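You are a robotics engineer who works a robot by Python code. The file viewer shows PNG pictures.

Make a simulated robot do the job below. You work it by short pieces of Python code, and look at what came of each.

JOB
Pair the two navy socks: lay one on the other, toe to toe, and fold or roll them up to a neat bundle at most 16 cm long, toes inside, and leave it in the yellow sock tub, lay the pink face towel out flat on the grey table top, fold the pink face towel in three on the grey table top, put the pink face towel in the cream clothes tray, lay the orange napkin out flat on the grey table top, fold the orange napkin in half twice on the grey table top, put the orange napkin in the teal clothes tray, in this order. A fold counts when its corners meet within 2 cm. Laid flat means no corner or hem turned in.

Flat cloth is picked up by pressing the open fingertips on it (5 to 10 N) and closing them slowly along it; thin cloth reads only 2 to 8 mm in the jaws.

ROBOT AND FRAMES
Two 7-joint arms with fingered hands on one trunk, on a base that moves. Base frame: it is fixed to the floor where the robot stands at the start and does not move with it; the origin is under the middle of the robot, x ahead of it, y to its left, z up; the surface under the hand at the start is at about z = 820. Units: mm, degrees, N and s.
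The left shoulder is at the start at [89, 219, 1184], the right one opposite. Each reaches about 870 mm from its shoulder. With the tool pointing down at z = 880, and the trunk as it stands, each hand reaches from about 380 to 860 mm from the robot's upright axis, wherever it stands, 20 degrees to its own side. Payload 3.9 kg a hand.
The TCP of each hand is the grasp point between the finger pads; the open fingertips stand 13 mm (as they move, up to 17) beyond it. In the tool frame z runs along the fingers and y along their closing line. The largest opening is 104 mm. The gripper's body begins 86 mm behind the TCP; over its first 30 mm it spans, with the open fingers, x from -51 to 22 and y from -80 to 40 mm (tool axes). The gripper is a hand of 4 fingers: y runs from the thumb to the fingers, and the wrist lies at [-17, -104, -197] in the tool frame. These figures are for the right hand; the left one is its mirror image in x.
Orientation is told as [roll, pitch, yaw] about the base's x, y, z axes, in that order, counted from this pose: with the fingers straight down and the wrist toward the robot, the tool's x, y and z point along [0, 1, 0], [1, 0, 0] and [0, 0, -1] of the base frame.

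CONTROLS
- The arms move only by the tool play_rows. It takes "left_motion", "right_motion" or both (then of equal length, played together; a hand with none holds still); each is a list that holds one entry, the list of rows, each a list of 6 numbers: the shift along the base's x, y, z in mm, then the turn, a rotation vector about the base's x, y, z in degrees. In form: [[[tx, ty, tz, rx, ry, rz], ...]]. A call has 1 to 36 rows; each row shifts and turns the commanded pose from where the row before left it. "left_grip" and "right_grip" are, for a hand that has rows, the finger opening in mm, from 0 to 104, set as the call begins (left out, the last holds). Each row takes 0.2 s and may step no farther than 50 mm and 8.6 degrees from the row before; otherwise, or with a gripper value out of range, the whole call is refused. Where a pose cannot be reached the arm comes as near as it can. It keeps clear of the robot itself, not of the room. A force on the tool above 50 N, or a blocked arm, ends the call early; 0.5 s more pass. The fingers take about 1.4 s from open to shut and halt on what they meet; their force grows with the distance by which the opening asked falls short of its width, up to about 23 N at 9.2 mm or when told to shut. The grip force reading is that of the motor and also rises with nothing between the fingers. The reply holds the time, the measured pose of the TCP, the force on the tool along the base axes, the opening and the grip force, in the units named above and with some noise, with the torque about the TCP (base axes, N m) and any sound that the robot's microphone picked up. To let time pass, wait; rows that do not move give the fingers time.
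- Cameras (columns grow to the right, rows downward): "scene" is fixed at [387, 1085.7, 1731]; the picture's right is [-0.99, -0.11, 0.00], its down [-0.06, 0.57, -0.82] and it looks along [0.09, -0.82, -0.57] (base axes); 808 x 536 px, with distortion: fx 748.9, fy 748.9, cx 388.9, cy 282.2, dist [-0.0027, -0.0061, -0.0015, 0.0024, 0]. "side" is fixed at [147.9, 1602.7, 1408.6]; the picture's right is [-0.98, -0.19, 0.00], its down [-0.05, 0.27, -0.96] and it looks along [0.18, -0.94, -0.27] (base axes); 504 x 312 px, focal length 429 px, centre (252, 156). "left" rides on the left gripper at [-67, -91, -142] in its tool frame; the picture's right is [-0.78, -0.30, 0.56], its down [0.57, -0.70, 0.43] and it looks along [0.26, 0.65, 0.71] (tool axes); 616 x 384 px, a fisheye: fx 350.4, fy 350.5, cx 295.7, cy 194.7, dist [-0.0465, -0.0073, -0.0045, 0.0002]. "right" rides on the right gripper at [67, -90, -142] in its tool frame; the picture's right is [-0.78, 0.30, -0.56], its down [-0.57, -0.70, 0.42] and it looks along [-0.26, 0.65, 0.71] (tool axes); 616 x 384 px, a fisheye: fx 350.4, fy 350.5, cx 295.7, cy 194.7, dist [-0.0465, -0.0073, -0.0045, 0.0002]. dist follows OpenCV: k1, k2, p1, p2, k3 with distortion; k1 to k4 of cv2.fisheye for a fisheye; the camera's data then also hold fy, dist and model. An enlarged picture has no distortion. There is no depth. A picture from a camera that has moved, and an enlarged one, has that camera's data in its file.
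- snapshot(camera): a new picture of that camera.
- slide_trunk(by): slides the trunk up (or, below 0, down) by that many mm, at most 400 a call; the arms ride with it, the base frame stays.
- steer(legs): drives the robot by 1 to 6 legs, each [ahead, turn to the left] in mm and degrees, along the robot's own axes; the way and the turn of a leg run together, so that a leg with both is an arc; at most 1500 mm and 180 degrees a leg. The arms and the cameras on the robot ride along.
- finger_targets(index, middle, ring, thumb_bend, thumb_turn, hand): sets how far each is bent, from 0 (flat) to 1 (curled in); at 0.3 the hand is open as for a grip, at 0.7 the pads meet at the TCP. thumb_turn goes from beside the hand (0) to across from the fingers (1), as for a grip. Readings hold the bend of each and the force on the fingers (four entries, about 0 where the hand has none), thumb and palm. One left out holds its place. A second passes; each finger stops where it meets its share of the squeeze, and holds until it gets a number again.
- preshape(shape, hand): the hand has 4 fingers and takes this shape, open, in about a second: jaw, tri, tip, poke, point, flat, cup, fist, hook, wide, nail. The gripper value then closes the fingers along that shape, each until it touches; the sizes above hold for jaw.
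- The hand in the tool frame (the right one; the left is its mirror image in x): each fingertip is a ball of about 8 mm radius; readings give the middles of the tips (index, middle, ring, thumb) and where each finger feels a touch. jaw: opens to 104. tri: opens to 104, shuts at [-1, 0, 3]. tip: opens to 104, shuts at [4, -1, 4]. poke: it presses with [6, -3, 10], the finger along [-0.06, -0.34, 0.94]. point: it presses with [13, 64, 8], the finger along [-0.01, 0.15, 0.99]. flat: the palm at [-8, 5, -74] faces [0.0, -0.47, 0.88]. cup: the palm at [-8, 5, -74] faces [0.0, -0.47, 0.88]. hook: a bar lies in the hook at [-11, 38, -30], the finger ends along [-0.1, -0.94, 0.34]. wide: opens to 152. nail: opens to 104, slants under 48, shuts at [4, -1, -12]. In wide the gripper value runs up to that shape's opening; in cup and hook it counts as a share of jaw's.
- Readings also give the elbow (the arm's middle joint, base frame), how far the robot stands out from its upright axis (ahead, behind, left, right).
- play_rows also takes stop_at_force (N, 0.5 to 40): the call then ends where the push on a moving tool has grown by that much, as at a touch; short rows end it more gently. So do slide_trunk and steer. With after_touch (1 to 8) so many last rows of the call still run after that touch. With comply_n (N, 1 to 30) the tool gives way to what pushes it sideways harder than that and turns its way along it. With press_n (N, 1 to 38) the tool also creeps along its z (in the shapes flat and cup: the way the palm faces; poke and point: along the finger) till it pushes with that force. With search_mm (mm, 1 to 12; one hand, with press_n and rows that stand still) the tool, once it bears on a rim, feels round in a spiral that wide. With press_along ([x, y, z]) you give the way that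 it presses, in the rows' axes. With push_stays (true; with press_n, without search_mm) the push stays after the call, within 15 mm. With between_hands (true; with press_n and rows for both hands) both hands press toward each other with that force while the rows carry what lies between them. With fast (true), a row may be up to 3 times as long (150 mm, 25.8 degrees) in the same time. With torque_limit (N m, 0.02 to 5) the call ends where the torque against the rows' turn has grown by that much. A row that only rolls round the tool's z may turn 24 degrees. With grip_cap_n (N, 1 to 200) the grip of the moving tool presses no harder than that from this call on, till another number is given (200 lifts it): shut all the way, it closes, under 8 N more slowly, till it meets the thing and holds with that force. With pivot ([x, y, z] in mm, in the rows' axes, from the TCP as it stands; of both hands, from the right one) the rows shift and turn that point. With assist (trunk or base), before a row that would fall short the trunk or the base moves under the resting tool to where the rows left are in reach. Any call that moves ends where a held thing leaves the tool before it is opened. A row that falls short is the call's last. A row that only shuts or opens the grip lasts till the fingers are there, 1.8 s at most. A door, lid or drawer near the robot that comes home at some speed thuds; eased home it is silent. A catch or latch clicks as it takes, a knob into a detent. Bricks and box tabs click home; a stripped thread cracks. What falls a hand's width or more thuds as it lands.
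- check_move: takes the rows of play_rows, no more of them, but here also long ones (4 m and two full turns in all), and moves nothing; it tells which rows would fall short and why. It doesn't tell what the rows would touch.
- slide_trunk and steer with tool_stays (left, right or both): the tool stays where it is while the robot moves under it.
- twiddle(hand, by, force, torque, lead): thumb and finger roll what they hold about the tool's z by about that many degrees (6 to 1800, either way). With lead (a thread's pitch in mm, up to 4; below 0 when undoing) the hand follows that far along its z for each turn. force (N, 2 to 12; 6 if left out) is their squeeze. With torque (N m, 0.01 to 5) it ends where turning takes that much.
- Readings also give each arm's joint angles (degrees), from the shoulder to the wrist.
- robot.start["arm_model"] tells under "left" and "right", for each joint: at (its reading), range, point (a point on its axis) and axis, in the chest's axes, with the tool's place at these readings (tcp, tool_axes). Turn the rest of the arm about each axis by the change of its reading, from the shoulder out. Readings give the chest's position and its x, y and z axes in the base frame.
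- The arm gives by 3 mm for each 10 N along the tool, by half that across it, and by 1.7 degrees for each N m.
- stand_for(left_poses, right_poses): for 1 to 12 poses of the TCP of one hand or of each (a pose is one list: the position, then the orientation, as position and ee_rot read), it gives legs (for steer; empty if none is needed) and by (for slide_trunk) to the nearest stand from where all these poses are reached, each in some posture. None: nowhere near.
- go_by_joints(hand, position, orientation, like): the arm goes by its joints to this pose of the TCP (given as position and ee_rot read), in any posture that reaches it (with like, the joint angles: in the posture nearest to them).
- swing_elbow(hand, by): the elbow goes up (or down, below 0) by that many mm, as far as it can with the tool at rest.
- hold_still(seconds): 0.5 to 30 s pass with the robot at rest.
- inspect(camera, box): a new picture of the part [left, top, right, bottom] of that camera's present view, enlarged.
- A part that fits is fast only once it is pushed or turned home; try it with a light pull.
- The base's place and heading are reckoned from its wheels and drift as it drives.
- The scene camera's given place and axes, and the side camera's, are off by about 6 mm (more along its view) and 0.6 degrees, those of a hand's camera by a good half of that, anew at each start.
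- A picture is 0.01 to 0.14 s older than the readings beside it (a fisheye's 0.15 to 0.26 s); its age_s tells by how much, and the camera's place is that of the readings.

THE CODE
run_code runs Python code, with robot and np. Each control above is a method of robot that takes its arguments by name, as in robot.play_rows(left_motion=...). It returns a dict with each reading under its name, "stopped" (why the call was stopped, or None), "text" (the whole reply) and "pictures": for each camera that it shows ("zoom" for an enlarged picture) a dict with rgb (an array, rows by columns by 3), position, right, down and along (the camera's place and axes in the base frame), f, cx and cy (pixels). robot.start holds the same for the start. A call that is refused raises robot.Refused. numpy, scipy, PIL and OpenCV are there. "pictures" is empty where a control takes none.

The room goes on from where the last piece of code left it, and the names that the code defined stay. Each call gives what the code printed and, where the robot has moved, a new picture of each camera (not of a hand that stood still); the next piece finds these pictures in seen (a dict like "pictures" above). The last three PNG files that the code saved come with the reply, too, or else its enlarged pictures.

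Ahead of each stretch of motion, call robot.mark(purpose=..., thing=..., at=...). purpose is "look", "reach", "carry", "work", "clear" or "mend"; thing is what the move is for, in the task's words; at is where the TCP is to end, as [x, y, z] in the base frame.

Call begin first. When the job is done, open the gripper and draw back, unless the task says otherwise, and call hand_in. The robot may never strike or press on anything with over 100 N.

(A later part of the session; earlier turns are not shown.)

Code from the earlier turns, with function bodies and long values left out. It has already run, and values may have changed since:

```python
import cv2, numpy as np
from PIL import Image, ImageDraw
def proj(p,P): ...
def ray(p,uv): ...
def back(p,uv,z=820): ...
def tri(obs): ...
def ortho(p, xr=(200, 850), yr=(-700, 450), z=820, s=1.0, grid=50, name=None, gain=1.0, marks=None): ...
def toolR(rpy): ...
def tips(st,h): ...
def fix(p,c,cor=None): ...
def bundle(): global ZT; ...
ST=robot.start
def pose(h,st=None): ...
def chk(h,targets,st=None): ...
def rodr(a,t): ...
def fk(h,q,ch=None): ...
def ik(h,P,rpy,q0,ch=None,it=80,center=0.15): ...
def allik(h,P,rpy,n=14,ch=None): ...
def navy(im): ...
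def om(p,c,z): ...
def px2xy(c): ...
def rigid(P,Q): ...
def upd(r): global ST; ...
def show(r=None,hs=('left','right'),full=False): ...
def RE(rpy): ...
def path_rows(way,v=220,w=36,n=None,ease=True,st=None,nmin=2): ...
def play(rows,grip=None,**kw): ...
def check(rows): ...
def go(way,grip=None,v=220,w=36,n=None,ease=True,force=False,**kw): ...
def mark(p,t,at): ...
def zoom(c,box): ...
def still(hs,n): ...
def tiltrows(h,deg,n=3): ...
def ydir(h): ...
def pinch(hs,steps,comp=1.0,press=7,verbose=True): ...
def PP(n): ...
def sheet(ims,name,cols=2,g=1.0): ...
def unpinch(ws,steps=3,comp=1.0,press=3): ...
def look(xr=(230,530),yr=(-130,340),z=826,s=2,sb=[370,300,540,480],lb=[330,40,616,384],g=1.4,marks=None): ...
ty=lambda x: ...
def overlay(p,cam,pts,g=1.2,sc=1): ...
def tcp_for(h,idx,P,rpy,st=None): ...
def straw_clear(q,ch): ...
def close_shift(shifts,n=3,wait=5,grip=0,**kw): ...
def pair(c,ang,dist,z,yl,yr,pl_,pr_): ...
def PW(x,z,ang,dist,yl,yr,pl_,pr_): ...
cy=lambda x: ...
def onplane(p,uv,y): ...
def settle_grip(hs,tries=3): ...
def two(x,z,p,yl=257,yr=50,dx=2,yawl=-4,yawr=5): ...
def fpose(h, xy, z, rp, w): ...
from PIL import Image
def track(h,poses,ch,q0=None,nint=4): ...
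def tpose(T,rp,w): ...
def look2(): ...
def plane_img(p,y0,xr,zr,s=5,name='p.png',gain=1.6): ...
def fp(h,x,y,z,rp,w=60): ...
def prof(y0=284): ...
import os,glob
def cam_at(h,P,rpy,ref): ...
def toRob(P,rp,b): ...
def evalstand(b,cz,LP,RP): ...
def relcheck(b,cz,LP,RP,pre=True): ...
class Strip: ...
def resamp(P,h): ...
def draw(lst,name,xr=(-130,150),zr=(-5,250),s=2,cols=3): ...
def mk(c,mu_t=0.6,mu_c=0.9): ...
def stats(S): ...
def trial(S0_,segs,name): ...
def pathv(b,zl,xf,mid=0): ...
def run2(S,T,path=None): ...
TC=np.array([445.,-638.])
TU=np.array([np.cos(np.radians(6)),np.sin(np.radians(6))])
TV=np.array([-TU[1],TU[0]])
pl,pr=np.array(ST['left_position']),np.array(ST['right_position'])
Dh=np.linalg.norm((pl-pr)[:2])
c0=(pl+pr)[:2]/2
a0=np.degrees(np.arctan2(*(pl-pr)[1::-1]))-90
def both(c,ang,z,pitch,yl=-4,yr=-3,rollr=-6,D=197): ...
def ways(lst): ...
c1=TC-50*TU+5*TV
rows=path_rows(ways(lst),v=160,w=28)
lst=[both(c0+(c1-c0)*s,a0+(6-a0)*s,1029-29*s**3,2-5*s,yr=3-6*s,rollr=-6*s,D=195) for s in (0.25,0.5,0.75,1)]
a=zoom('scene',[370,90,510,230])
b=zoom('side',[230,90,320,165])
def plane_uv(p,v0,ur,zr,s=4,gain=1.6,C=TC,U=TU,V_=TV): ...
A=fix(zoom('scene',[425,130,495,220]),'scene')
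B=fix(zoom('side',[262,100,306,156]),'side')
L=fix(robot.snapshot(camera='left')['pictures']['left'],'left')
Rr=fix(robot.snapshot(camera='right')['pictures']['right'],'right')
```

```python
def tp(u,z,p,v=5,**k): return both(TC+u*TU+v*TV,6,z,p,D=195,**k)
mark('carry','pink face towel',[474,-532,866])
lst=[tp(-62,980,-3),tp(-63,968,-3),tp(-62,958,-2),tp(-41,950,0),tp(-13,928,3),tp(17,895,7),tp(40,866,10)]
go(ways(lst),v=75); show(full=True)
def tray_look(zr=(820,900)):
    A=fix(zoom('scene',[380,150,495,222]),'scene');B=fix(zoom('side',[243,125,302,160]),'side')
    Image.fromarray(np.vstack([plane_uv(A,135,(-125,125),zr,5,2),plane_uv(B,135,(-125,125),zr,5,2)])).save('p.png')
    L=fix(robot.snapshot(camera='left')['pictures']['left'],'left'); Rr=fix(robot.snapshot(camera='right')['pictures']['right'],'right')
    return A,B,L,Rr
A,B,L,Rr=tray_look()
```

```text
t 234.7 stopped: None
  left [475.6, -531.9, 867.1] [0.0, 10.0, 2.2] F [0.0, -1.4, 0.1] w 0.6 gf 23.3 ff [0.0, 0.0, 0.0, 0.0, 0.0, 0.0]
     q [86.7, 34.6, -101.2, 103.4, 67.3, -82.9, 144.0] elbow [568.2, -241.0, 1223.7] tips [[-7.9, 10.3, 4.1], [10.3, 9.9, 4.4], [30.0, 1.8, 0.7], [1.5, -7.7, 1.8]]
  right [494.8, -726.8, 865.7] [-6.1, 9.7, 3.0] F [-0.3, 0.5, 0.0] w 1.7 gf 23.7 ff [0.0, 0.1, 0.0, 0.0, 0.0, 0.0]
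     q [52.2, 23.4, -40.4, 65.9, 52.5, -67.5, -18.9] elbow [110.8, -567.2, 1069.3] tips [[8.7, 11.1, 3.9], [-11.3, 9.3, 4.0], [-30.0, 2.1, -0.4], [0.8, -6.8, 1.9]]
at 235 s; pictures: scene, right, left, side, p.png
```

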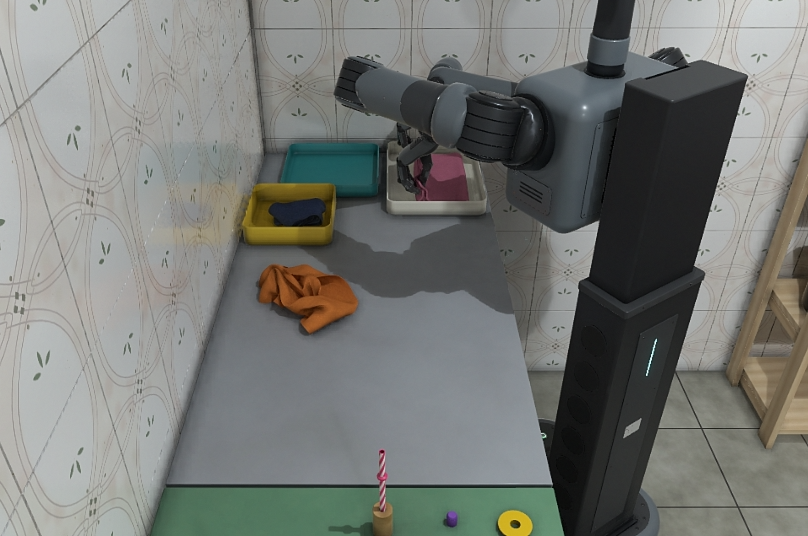

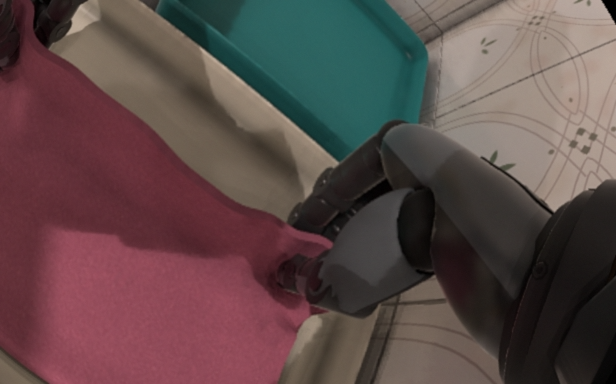

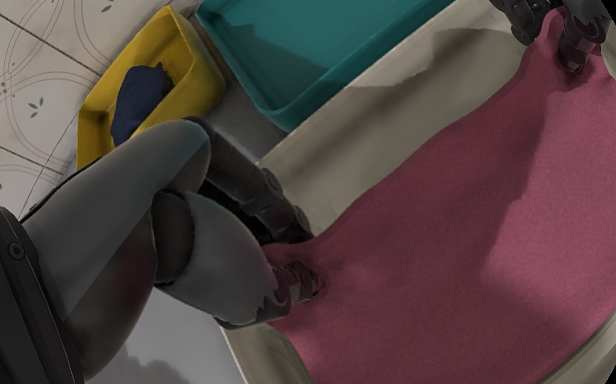

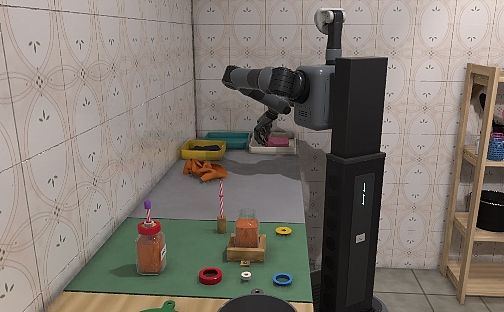

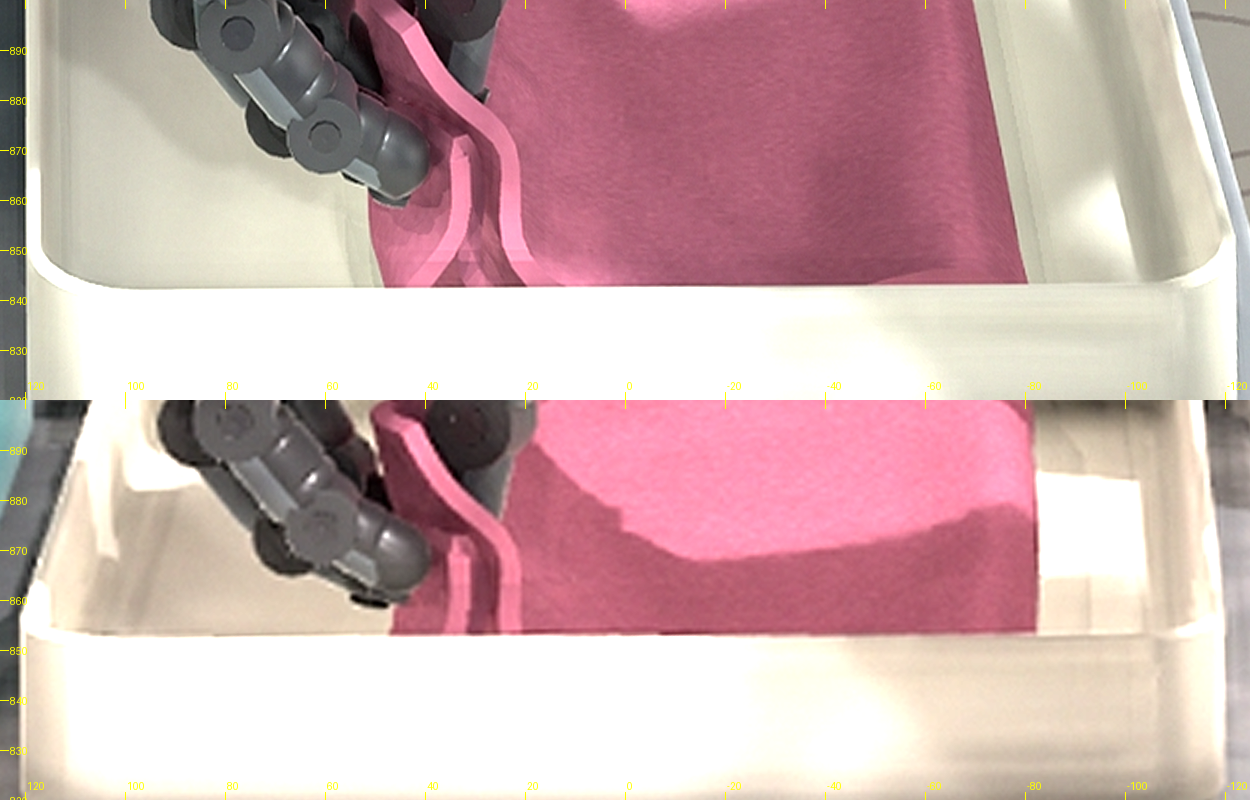

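```python
mark('clear','pink face towel',[488,-530,880])
go(ways([tp(55,879,8)]),grip={'left':62,'right':62},n=4); show()
A,B,L,Rr=tray_look()
```

```text
t 235.9 stopped: None
  left [488.3, -530.6, 878.8] [0.2, 8.1, 2.1] F [0.1, -0.4, -0.3] w 60.9 gf 0.1 ff [0.0, 0.0, 0.0, 0.0, 0.0, 0.0]
  right [509.0, -724.1, 879.2] [-5.9, 8.4, 3.1] F [0.0, 0.0, 0.6] w 62.8 gf 0.1 ff [0.1, 0.0, 0.1, 0.1, 0.1, 0.1]
at 236 s; pictures: scene, right, left, side, p.png
```

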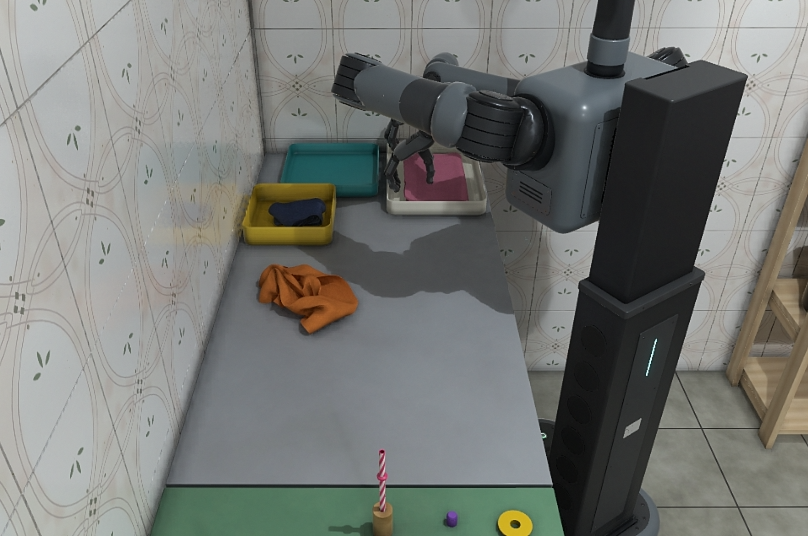

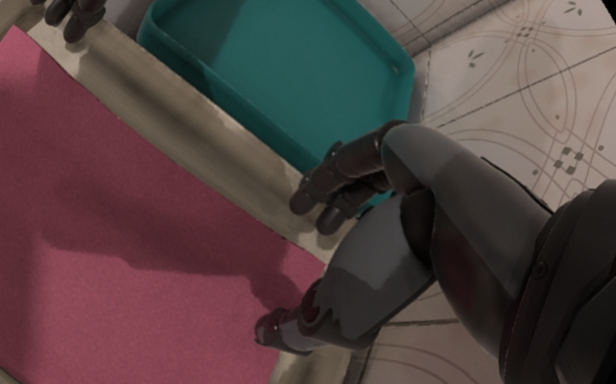

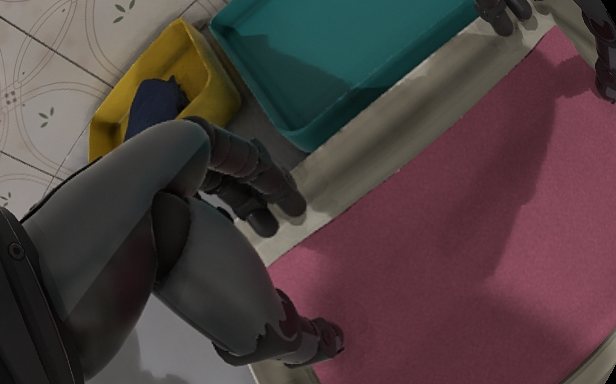

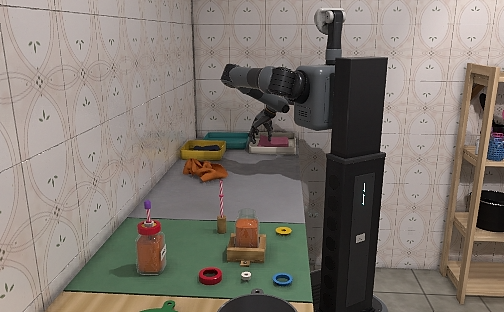

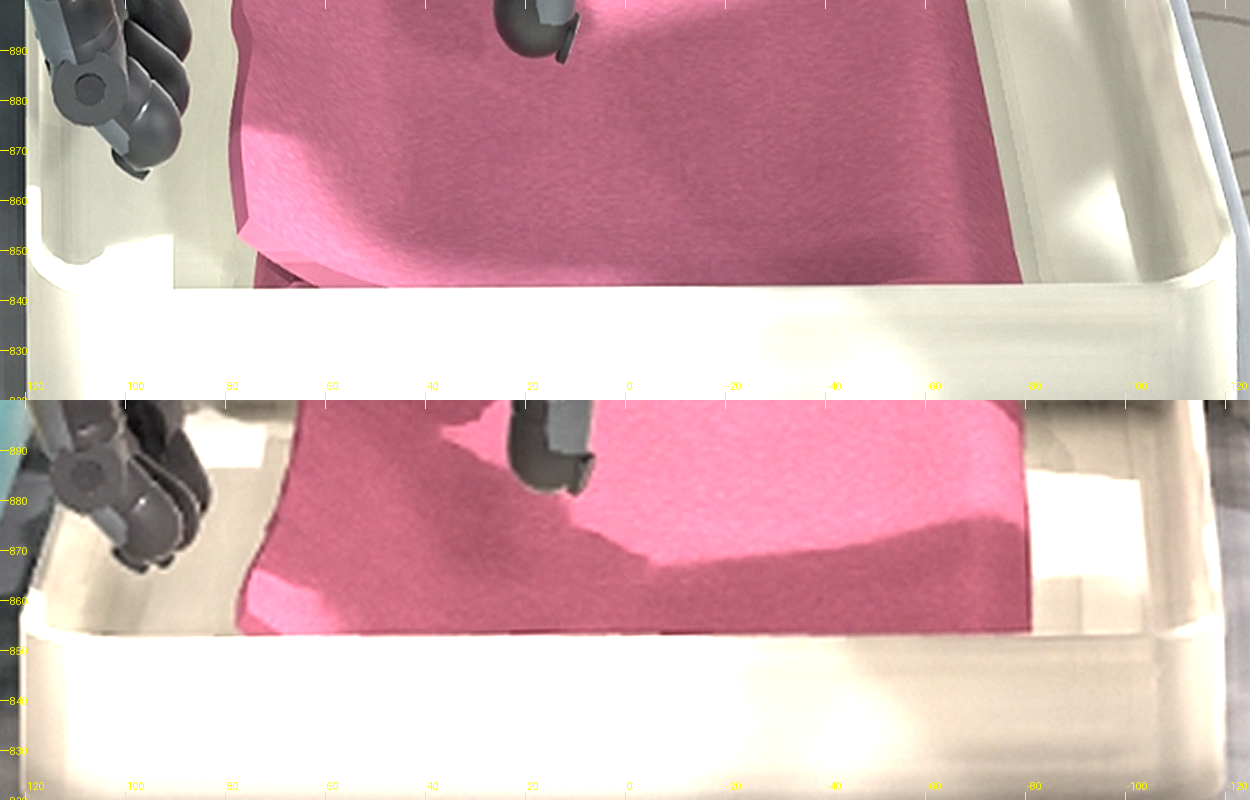

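```python
mark('clear','pink face towel',[525,-385,990])
go({'left':[((490,-518,935),(0,5,-8)),((525,-385,990),(0,0,-55))],'right':[((503,-720,935),(-5,5,0)),((440,-690,1000),(0,0,-22))]},v=170,w=45); show(full=True)
A,B,L,Rr=tray_look()
def ortho_uv(p,z,ur=(-130,130),vr=(-175,175),s=2.2,gain=1.7,C=TC,U=TU,V_=TV,grid=20):
    us=np.arange(ur[1],ur[0],-1/s); vs=np.arange(vr[1],vr[0],-1/s)
    Vv,Uu=np.meshgrid(vs,us); XY=C+Uu[...,None]*U+Vv[...,None]*V_
    uv=np.array(proj(p,np.concatenate([XY,np.full(Uu.shape+(1,),float(z))],-1).reshape(-1,3))).reshape(len(us),len(vs),2).astype(np.float32)
    im=np.clip(cv2.remap(p['rgb'],uv[...,0],uv[...,1],cv2.INTER_CUBIC).astype(float)*gain,0,255).astype(np.uint8)
    I=Image.fromarray(im);D=ImageDraw.Draw(I,'RGBA')
    for x in range(int(np.ceil(ur[0]/grid)*grid),int(ur[1]),grid):
        y=(ur[1]-x)*s; D.line([(0,y),(im.shape[1],y)],fill=(255,255,255,50)); D.text((2,y-10),str(x),fill=(255,255,0))
    for v in range(int(np.ceil(vr[0]/grid)*grid),int(vr[1]),grid):
        x=(vr[1]-v)*s; D.line([(x,0),(x,im.shape[0])],fill=(255,255,255,50)); D.text((x+2,2),str(v),fill=(255,255,0))
    return np.array(I)
Image.fromarray(np.hstack([ortho_uv(L,835),ortho_uv(Rr,835)])).save('s2.png')
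```

```text
t 239.4 stopped: None
  left [524.5, -384.3, 989.7] [-0.2, -0.3, -55.1] F [1.0, -0.6, -0.2] w 60.9 gf 0.0 ff [0.0, 0.0, 0.1, 0.0, 0.0, 0.0]
     q [13.1, 45.8, -27.8, 144.1, 23.3, -95.7, 50.4] elbow [534.8, 11.1, 1012.2] tips [[-10.0, 39.4, 3.7], [11.1, 39.4, 4.2], [33.0, 38.5, -0.3], [0.3, -40.1, 3.5]]
  right [440.4, -688.8, 1000.5] [-0.1, -0.1, -22.0] F [-0.1, -1.0, 0.3] w 63.4 gf 0.0 ff [0.0, 0.1, 0.0, 0.0, 0.1, 0.0]
     q [39.9, 32.9, -27.9, 103.8, 40.8, -82.0, 18.4] elbow [36.4, -572.4, 1044.9] tips [[9.9, 39.0, 4.7], [-11.2, 39.2, 3.6], [-33.2, 38.9, -0.8], [0.1, -40.4, 3.2]]
at 239 s; pictures: scene, right, left, side, p.png, s2.png
```

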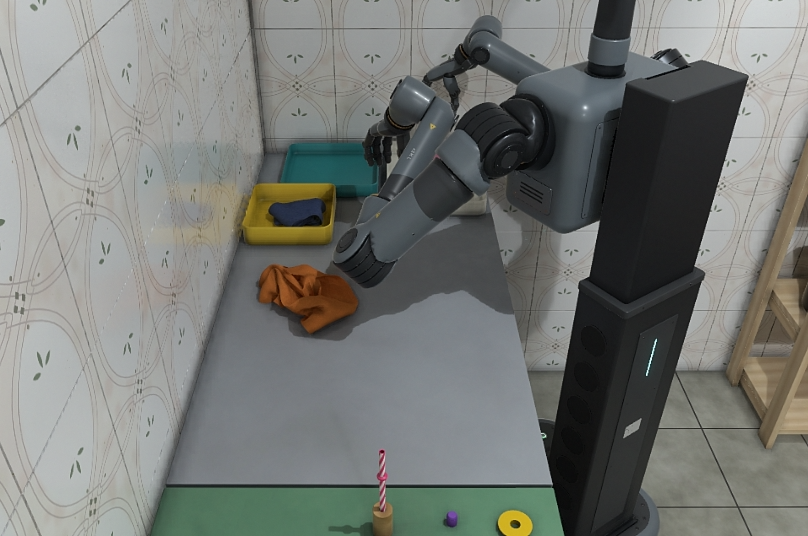

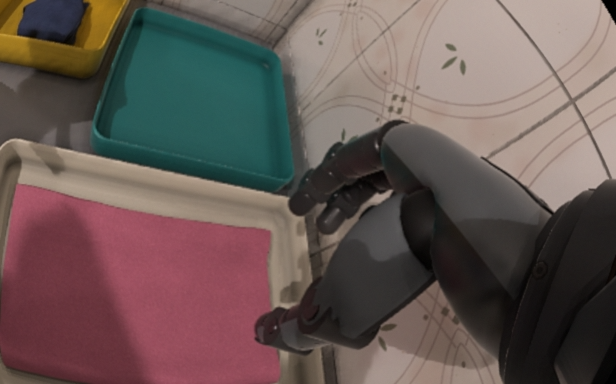

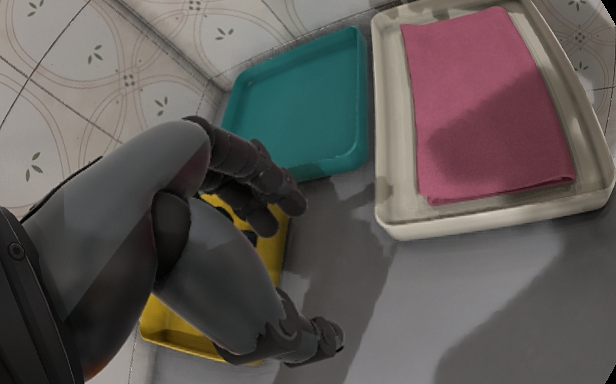

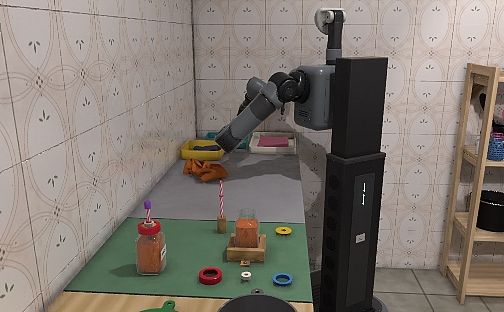

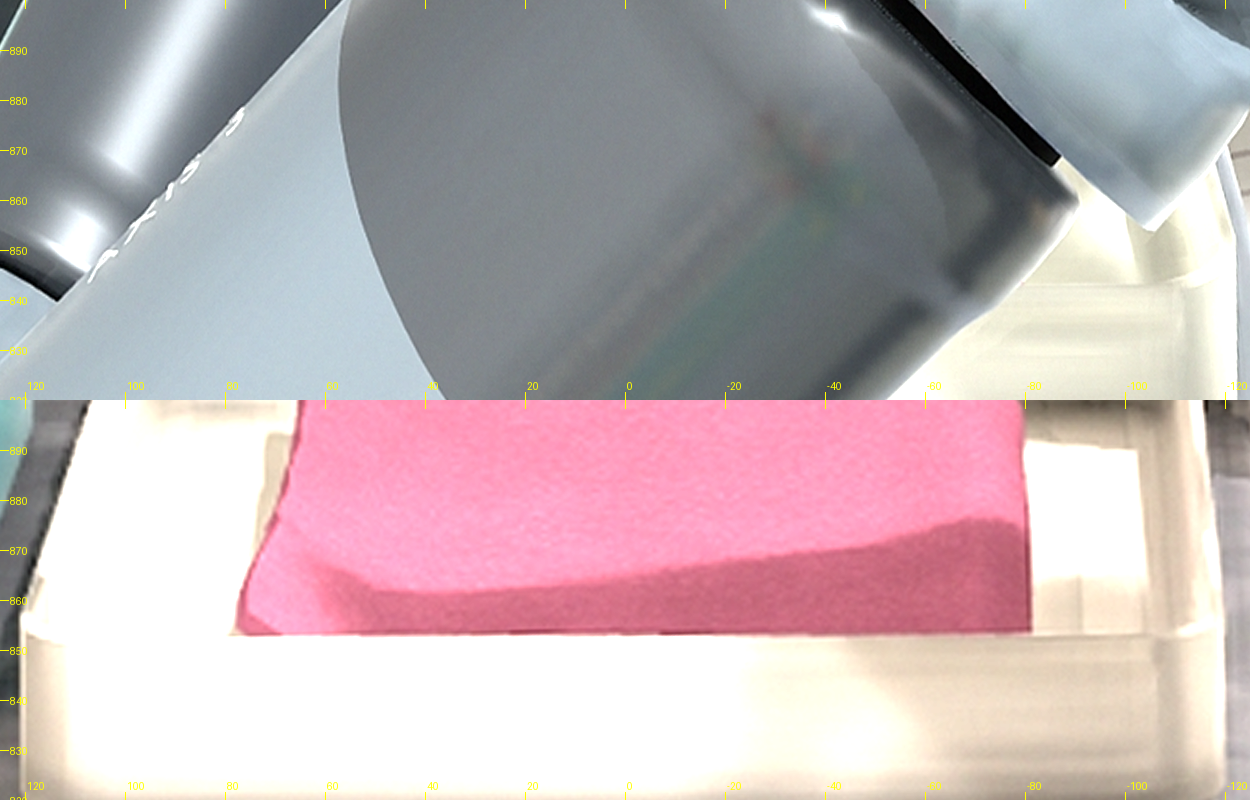

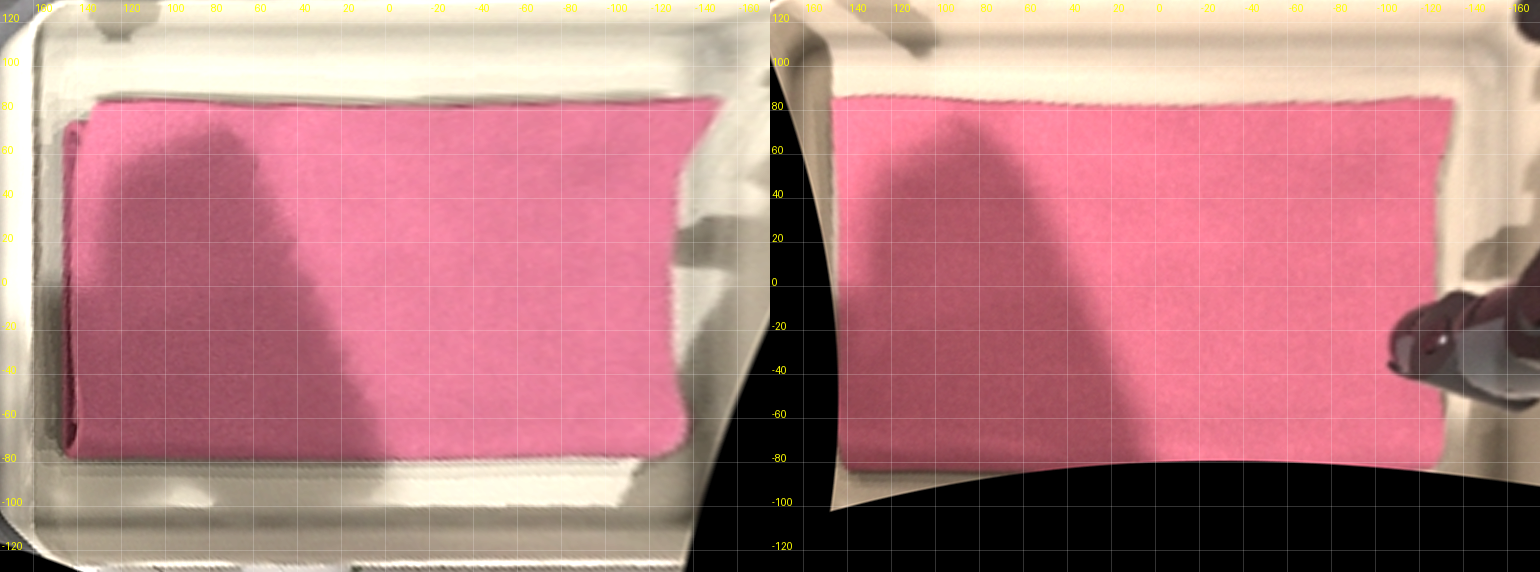

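```python
c=fix(zoom('left',[410,150,590,230]),'left'); d=fix(zoom('left',[520,160,590,205]),'left'); e=fix(zoom('left',[405,175,465,220]),'left')
Image.fromarray(np.vstack([plane_uv(c,140,(-100,100),(805,875),6,2.2)])).save('p.png')
sheet([d['rgb'],e['rgb']],'s1.png',cols=2,g=2.0)
f=fix(zoom('left',[390,0,520,60]),'left'); g=fix(zoom('right',[230,200,320,290]),'right')
sheet([f['rgb'],g['rgb']],'s2.png',cols=2,g=1.6)
print('cornerR',tri([(L,(401,23)),(Rr,(271,231))]),'cornerL',tri([(L,(421,193)),(Rr,(17,184))]))
```

```text
cornerR (array([ 535.2, -755.3,  852.7]), [np.float64(1.1020241890934928), np.float64(1.1020241890934823)]) cornerL (array([ 506.2, -489.8,  853.4]), [np.float64(0.12577446541940623), np.float64(0.1257744654194917)])
at 239 s; pictures: p.png, s1.png, s2.png
```

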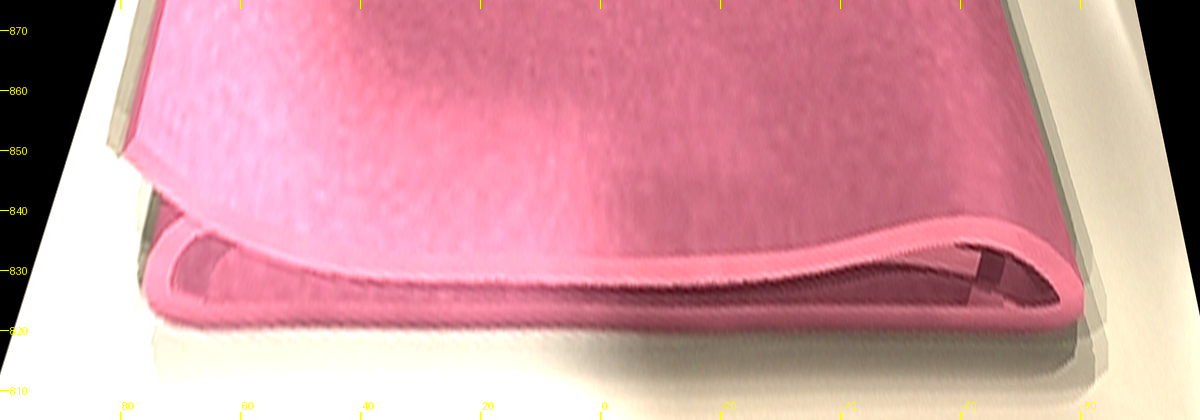

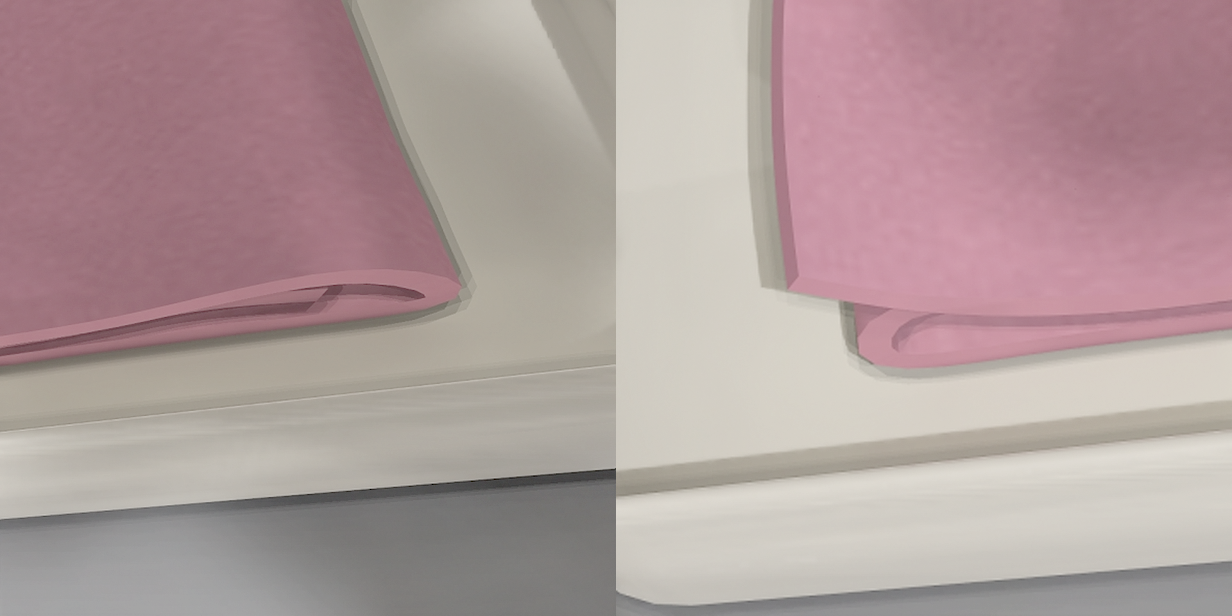

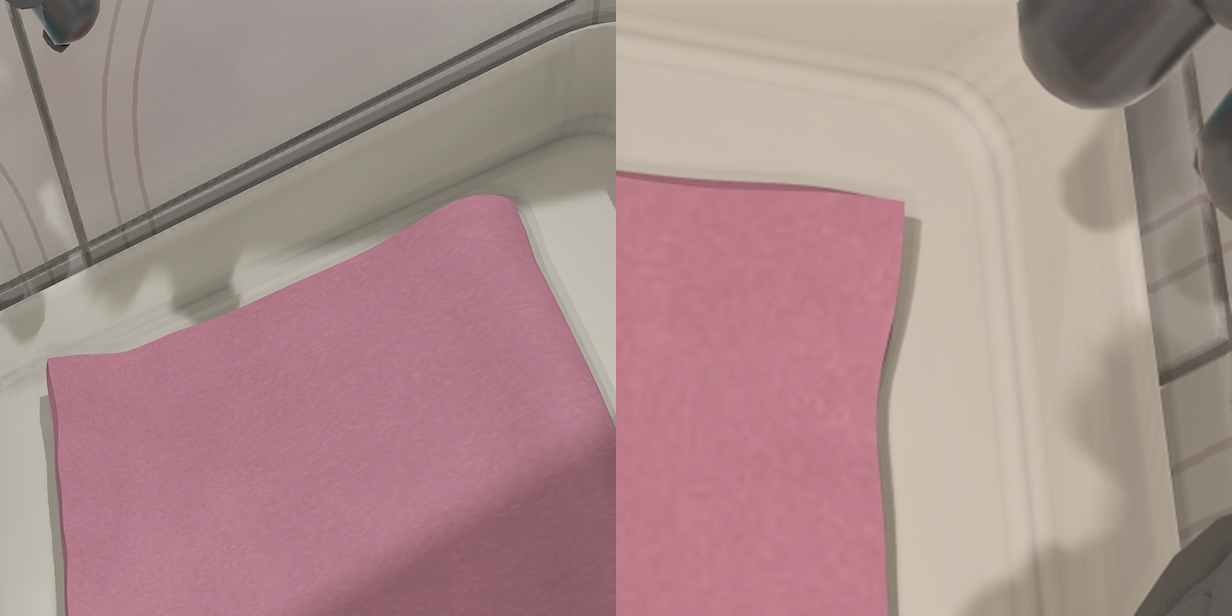

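```python
mark('reach','orange napkin',[636,-105,1000])
r=upd(robot.steer(legs=[[-175,0],[0,50]])); show(full=True); print(ST['robot x, y, heading'],ST['chest position'],ST['stands out'])
```

```text
t 243.3 stopped: None
  left [456.5, 152.8, 988.0] [0.1, -0.1, -5.1] F [0.6, 1.0, 0.6] w 60.9 gf 0.0 ff [0.1, 0.0, 0.0, 0.0, 0.1, 0.1]
     q [13.2, 45.1, -27.9, 143.9, 22.9, -96.3, 49.9] elbow [155.5, 409.6, 1006.5] tips [[-10.0, 39.4, 3.7], [11.1, 39.4, 4.2], [33.0, 38.5, -0.3], [0.3, -40.1, 3.5]]
  right [633.0, -107.2, 1000.5] [-0.2, -0.1, 27.8] F [-0.5, 0.5, -0.5] w 63.4 gf 0.0 ff [0.0, 0.1, 0.0, 0.1, 0.0, 0.0]
     q [39.9, 33.0, -27.8, 103.9, 40.8, -82.2, 18.4] elbow [284.1, -346.3, 1043.1] tips [[9.9, 39.0, 4.7], [-11.2, 39.2, 3.6], [-33.2, 38.9, -0.8], [0.1, -40.4, 3.2]]
[3.1, 0.6, 0.1] [-2.1, -2.9, 1211.0] [712.0, 235.0, 490.0, 421.0]
at 243 s; pictures: scene, right, left, side
```

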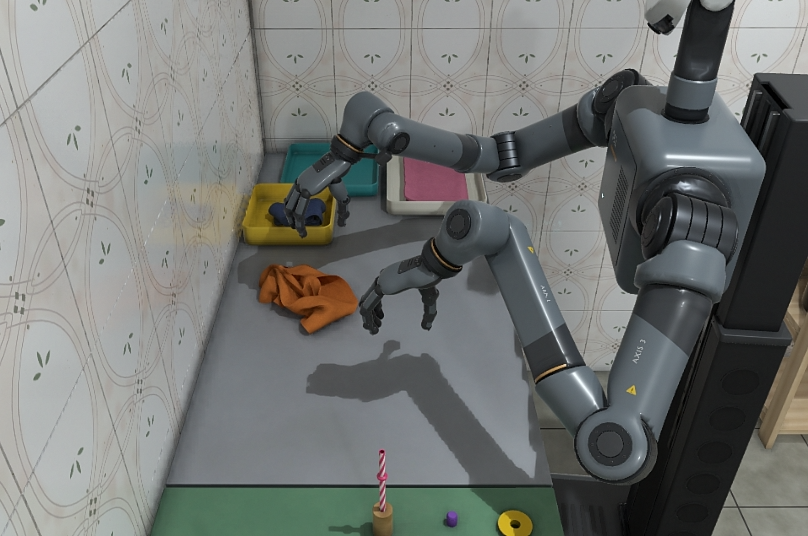

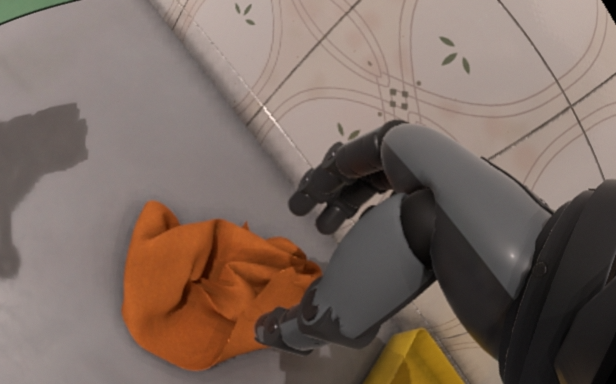

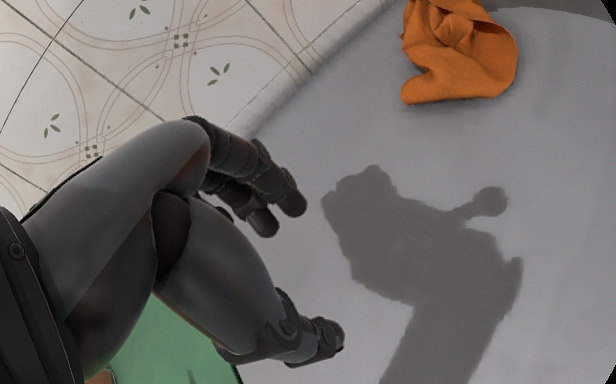

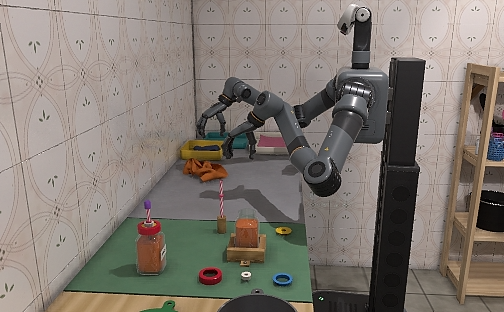

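```python
upd(robot.hold_still(seconds=0.8)); show(); print(ST['robot x, y, heading'],ST['chest position'])
NS=fix(zoom('scene',[248,252,368,340]),'scene'); ND=fix(zoom('side',[178,154,232,188]),'side'); NL=fix(zoom('left',[390,0,530,110]),'left'); NR=fix(zoom('right',[115,190,335,380]),'right')
def br(p,g=1.35,w=None):
    im=np.clip(p['rgb'].astype(float)*g,0,255).astype(np.uint8)
    return im if w is None else np.array(Image.fromarray(im).resize((w,int(w*im.shape[0]/im.shape[1])),Image.LANCZOS))
Image.fromarray(br(NS,w=1400)).save('a.png')
Image.fromarray(np.hstack([br(NL,1.6,800),br(NR,1.4,800)])).save('b.png')
T_=zoom('scene',[392,150,472,210])
Image.fromarray(np.hstack([br(ND,1.4,870)[:533],br(T_,1.3,800)[:533]])).save('c.png')
print([x['rgb'].shape for x in (NS,ND,NL,NR)])
```

```text
t 244.1 stopped: None
  left [456.6, 152.9, 987.9] [0.1, -0.1, -5.2] F [0.7, 0.5, -0.1] w 60.9 gf 0.2 ff [0.0, 0.0, 0.1, 0.0, 0.0, 0.0]
  right [632.8, -107.3, 1000.4] [-0.2, -0.1, 27.8] F [-0.3, -0.5, 1.2] w 63.4 gf 0.2 ff [0.0, 0.0, 0.1, 0.0, 0.1, 0.0]
[3.1, 0.6, 0.0] [-2.1, -1.7, 1210.7]
[(539, 808, 3), (312, 504, 3), (616, 616, 3), (616, 616, 3)]
at 244 s; pictures: scene, side, a.png, b.png, c.png
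```

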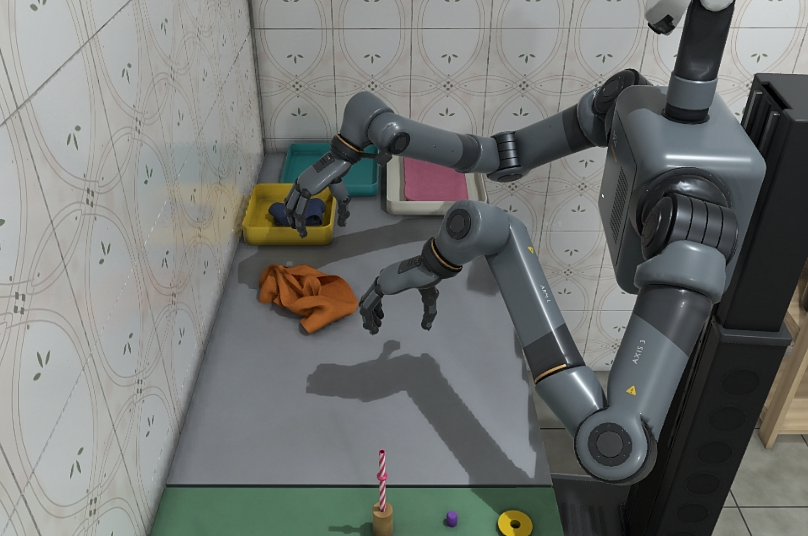

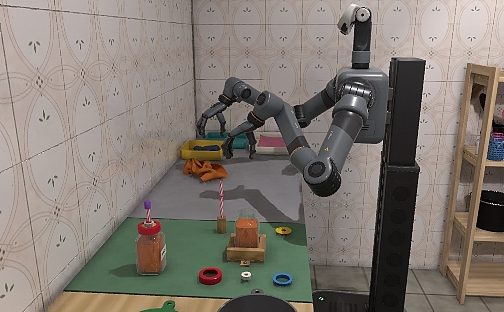

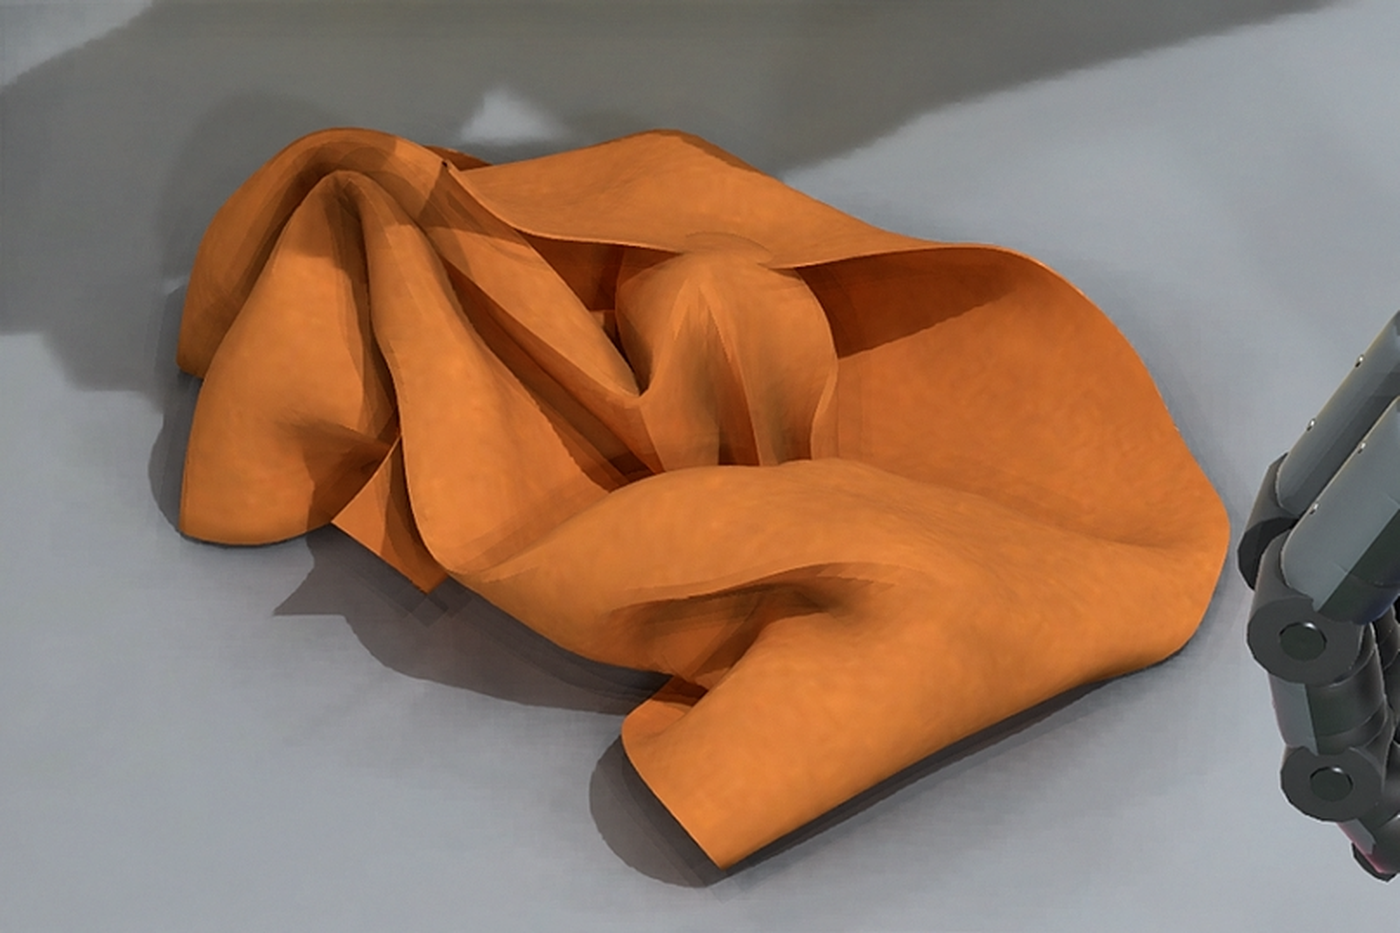

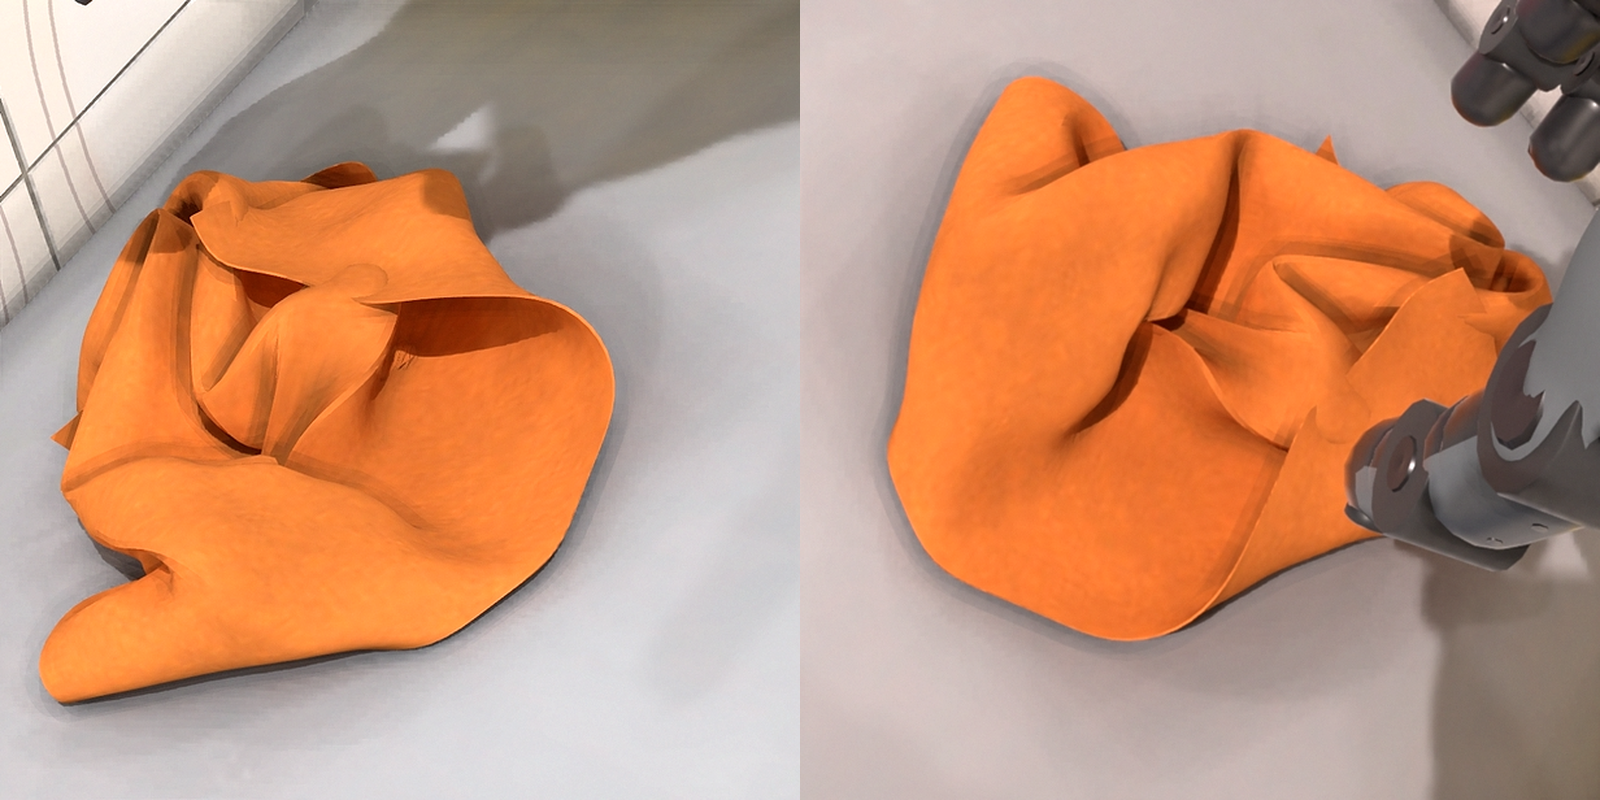

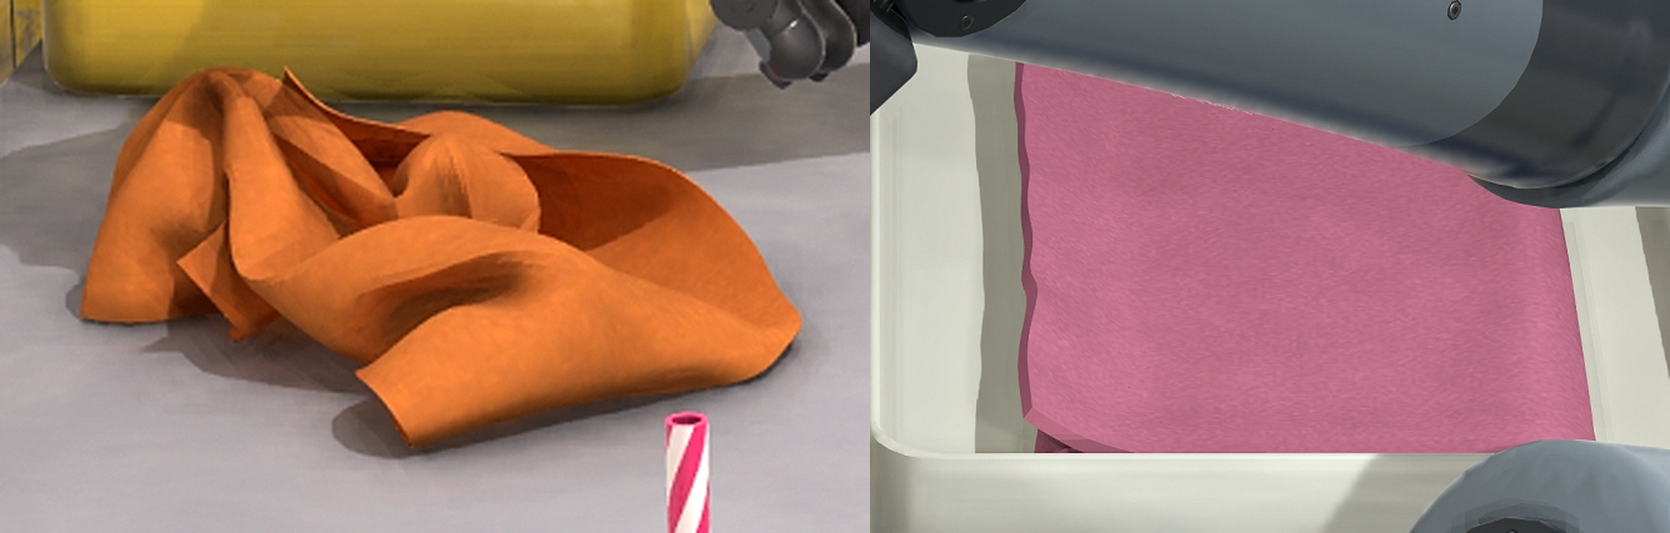

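```python
z1=fix(zoom('left',[395,70,445,112]),'left'); z2=fix(zoom('left',[470,60,525,105]),'left'); z3=fix(zoom('scene',[292,310,332,340]),'scene'); z4=fix(zoom('scene',[330,290,365,325]),'scene')
z5=fix(zoom('right',[125,195,190,255]),'right'); z6=fix(zoom('right',[112,290,180,370]),'right'); z7=fix(zoom('side',[196,172,212,186]),'side')
Image.fromarray(np.hstack([br(z1,1.6),br(z2,1.6)])).save('a.png')
Image.fromarray(np.hstack([br(z3,1.5),br(z4,1.5)])).save('b.png')
Image.fromarray(np.hstack([br(z5,1.4),br(z6,1.4)])).save('c.png')
ks=808/1400;kl=616/800;kd=504/870
def T4(s=None,l=None,r=None,d=None):
    o=[]
    if s:o.append((NS,np.array(s)*ks))
    if l:o.append((NL,np.array(l)*kl))
    if r:o.append((NR,(np.array(r)-[800,0])*kl))
    if d:o.append((ND,np.array(d)*kd))
    P,e=tri(o);return P.round(0),np.round(e,1)
print('C1',T4((445,162),(192,215),(1463,267),(286,67)))
print('C2',T4((333,520),(51,438),(1330,135),(178,263)))
print('tip',T4((725,868),(63,705),None,(413,447)))
print('k1',T4((1228,530),(550,555),(940,570),(800,322)))
print('k2',T4((1180,652),(425,645),(888,460),(755,378)))
```

```text
C1 (array([ 716., -116.,  888.]), array([1.5, 0.4, 0.5, 0.9]))
C2 (array([727., -53., 850.]), array([0.6, 0.8, 0.5, 0.3]))
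tip (array([643.,  11., 826.]), array([1.2, 0.7, 0.6]))
k1 (array([ 567., -101.,  827.]), array([0.6, 1. , 1.4, 1. ]))
k2 (array([571., -68., 822.]), array([0.3, 2.9, 3.3, 0.8]))
at 244 s; pictures: a.png, b.png, c.png
```

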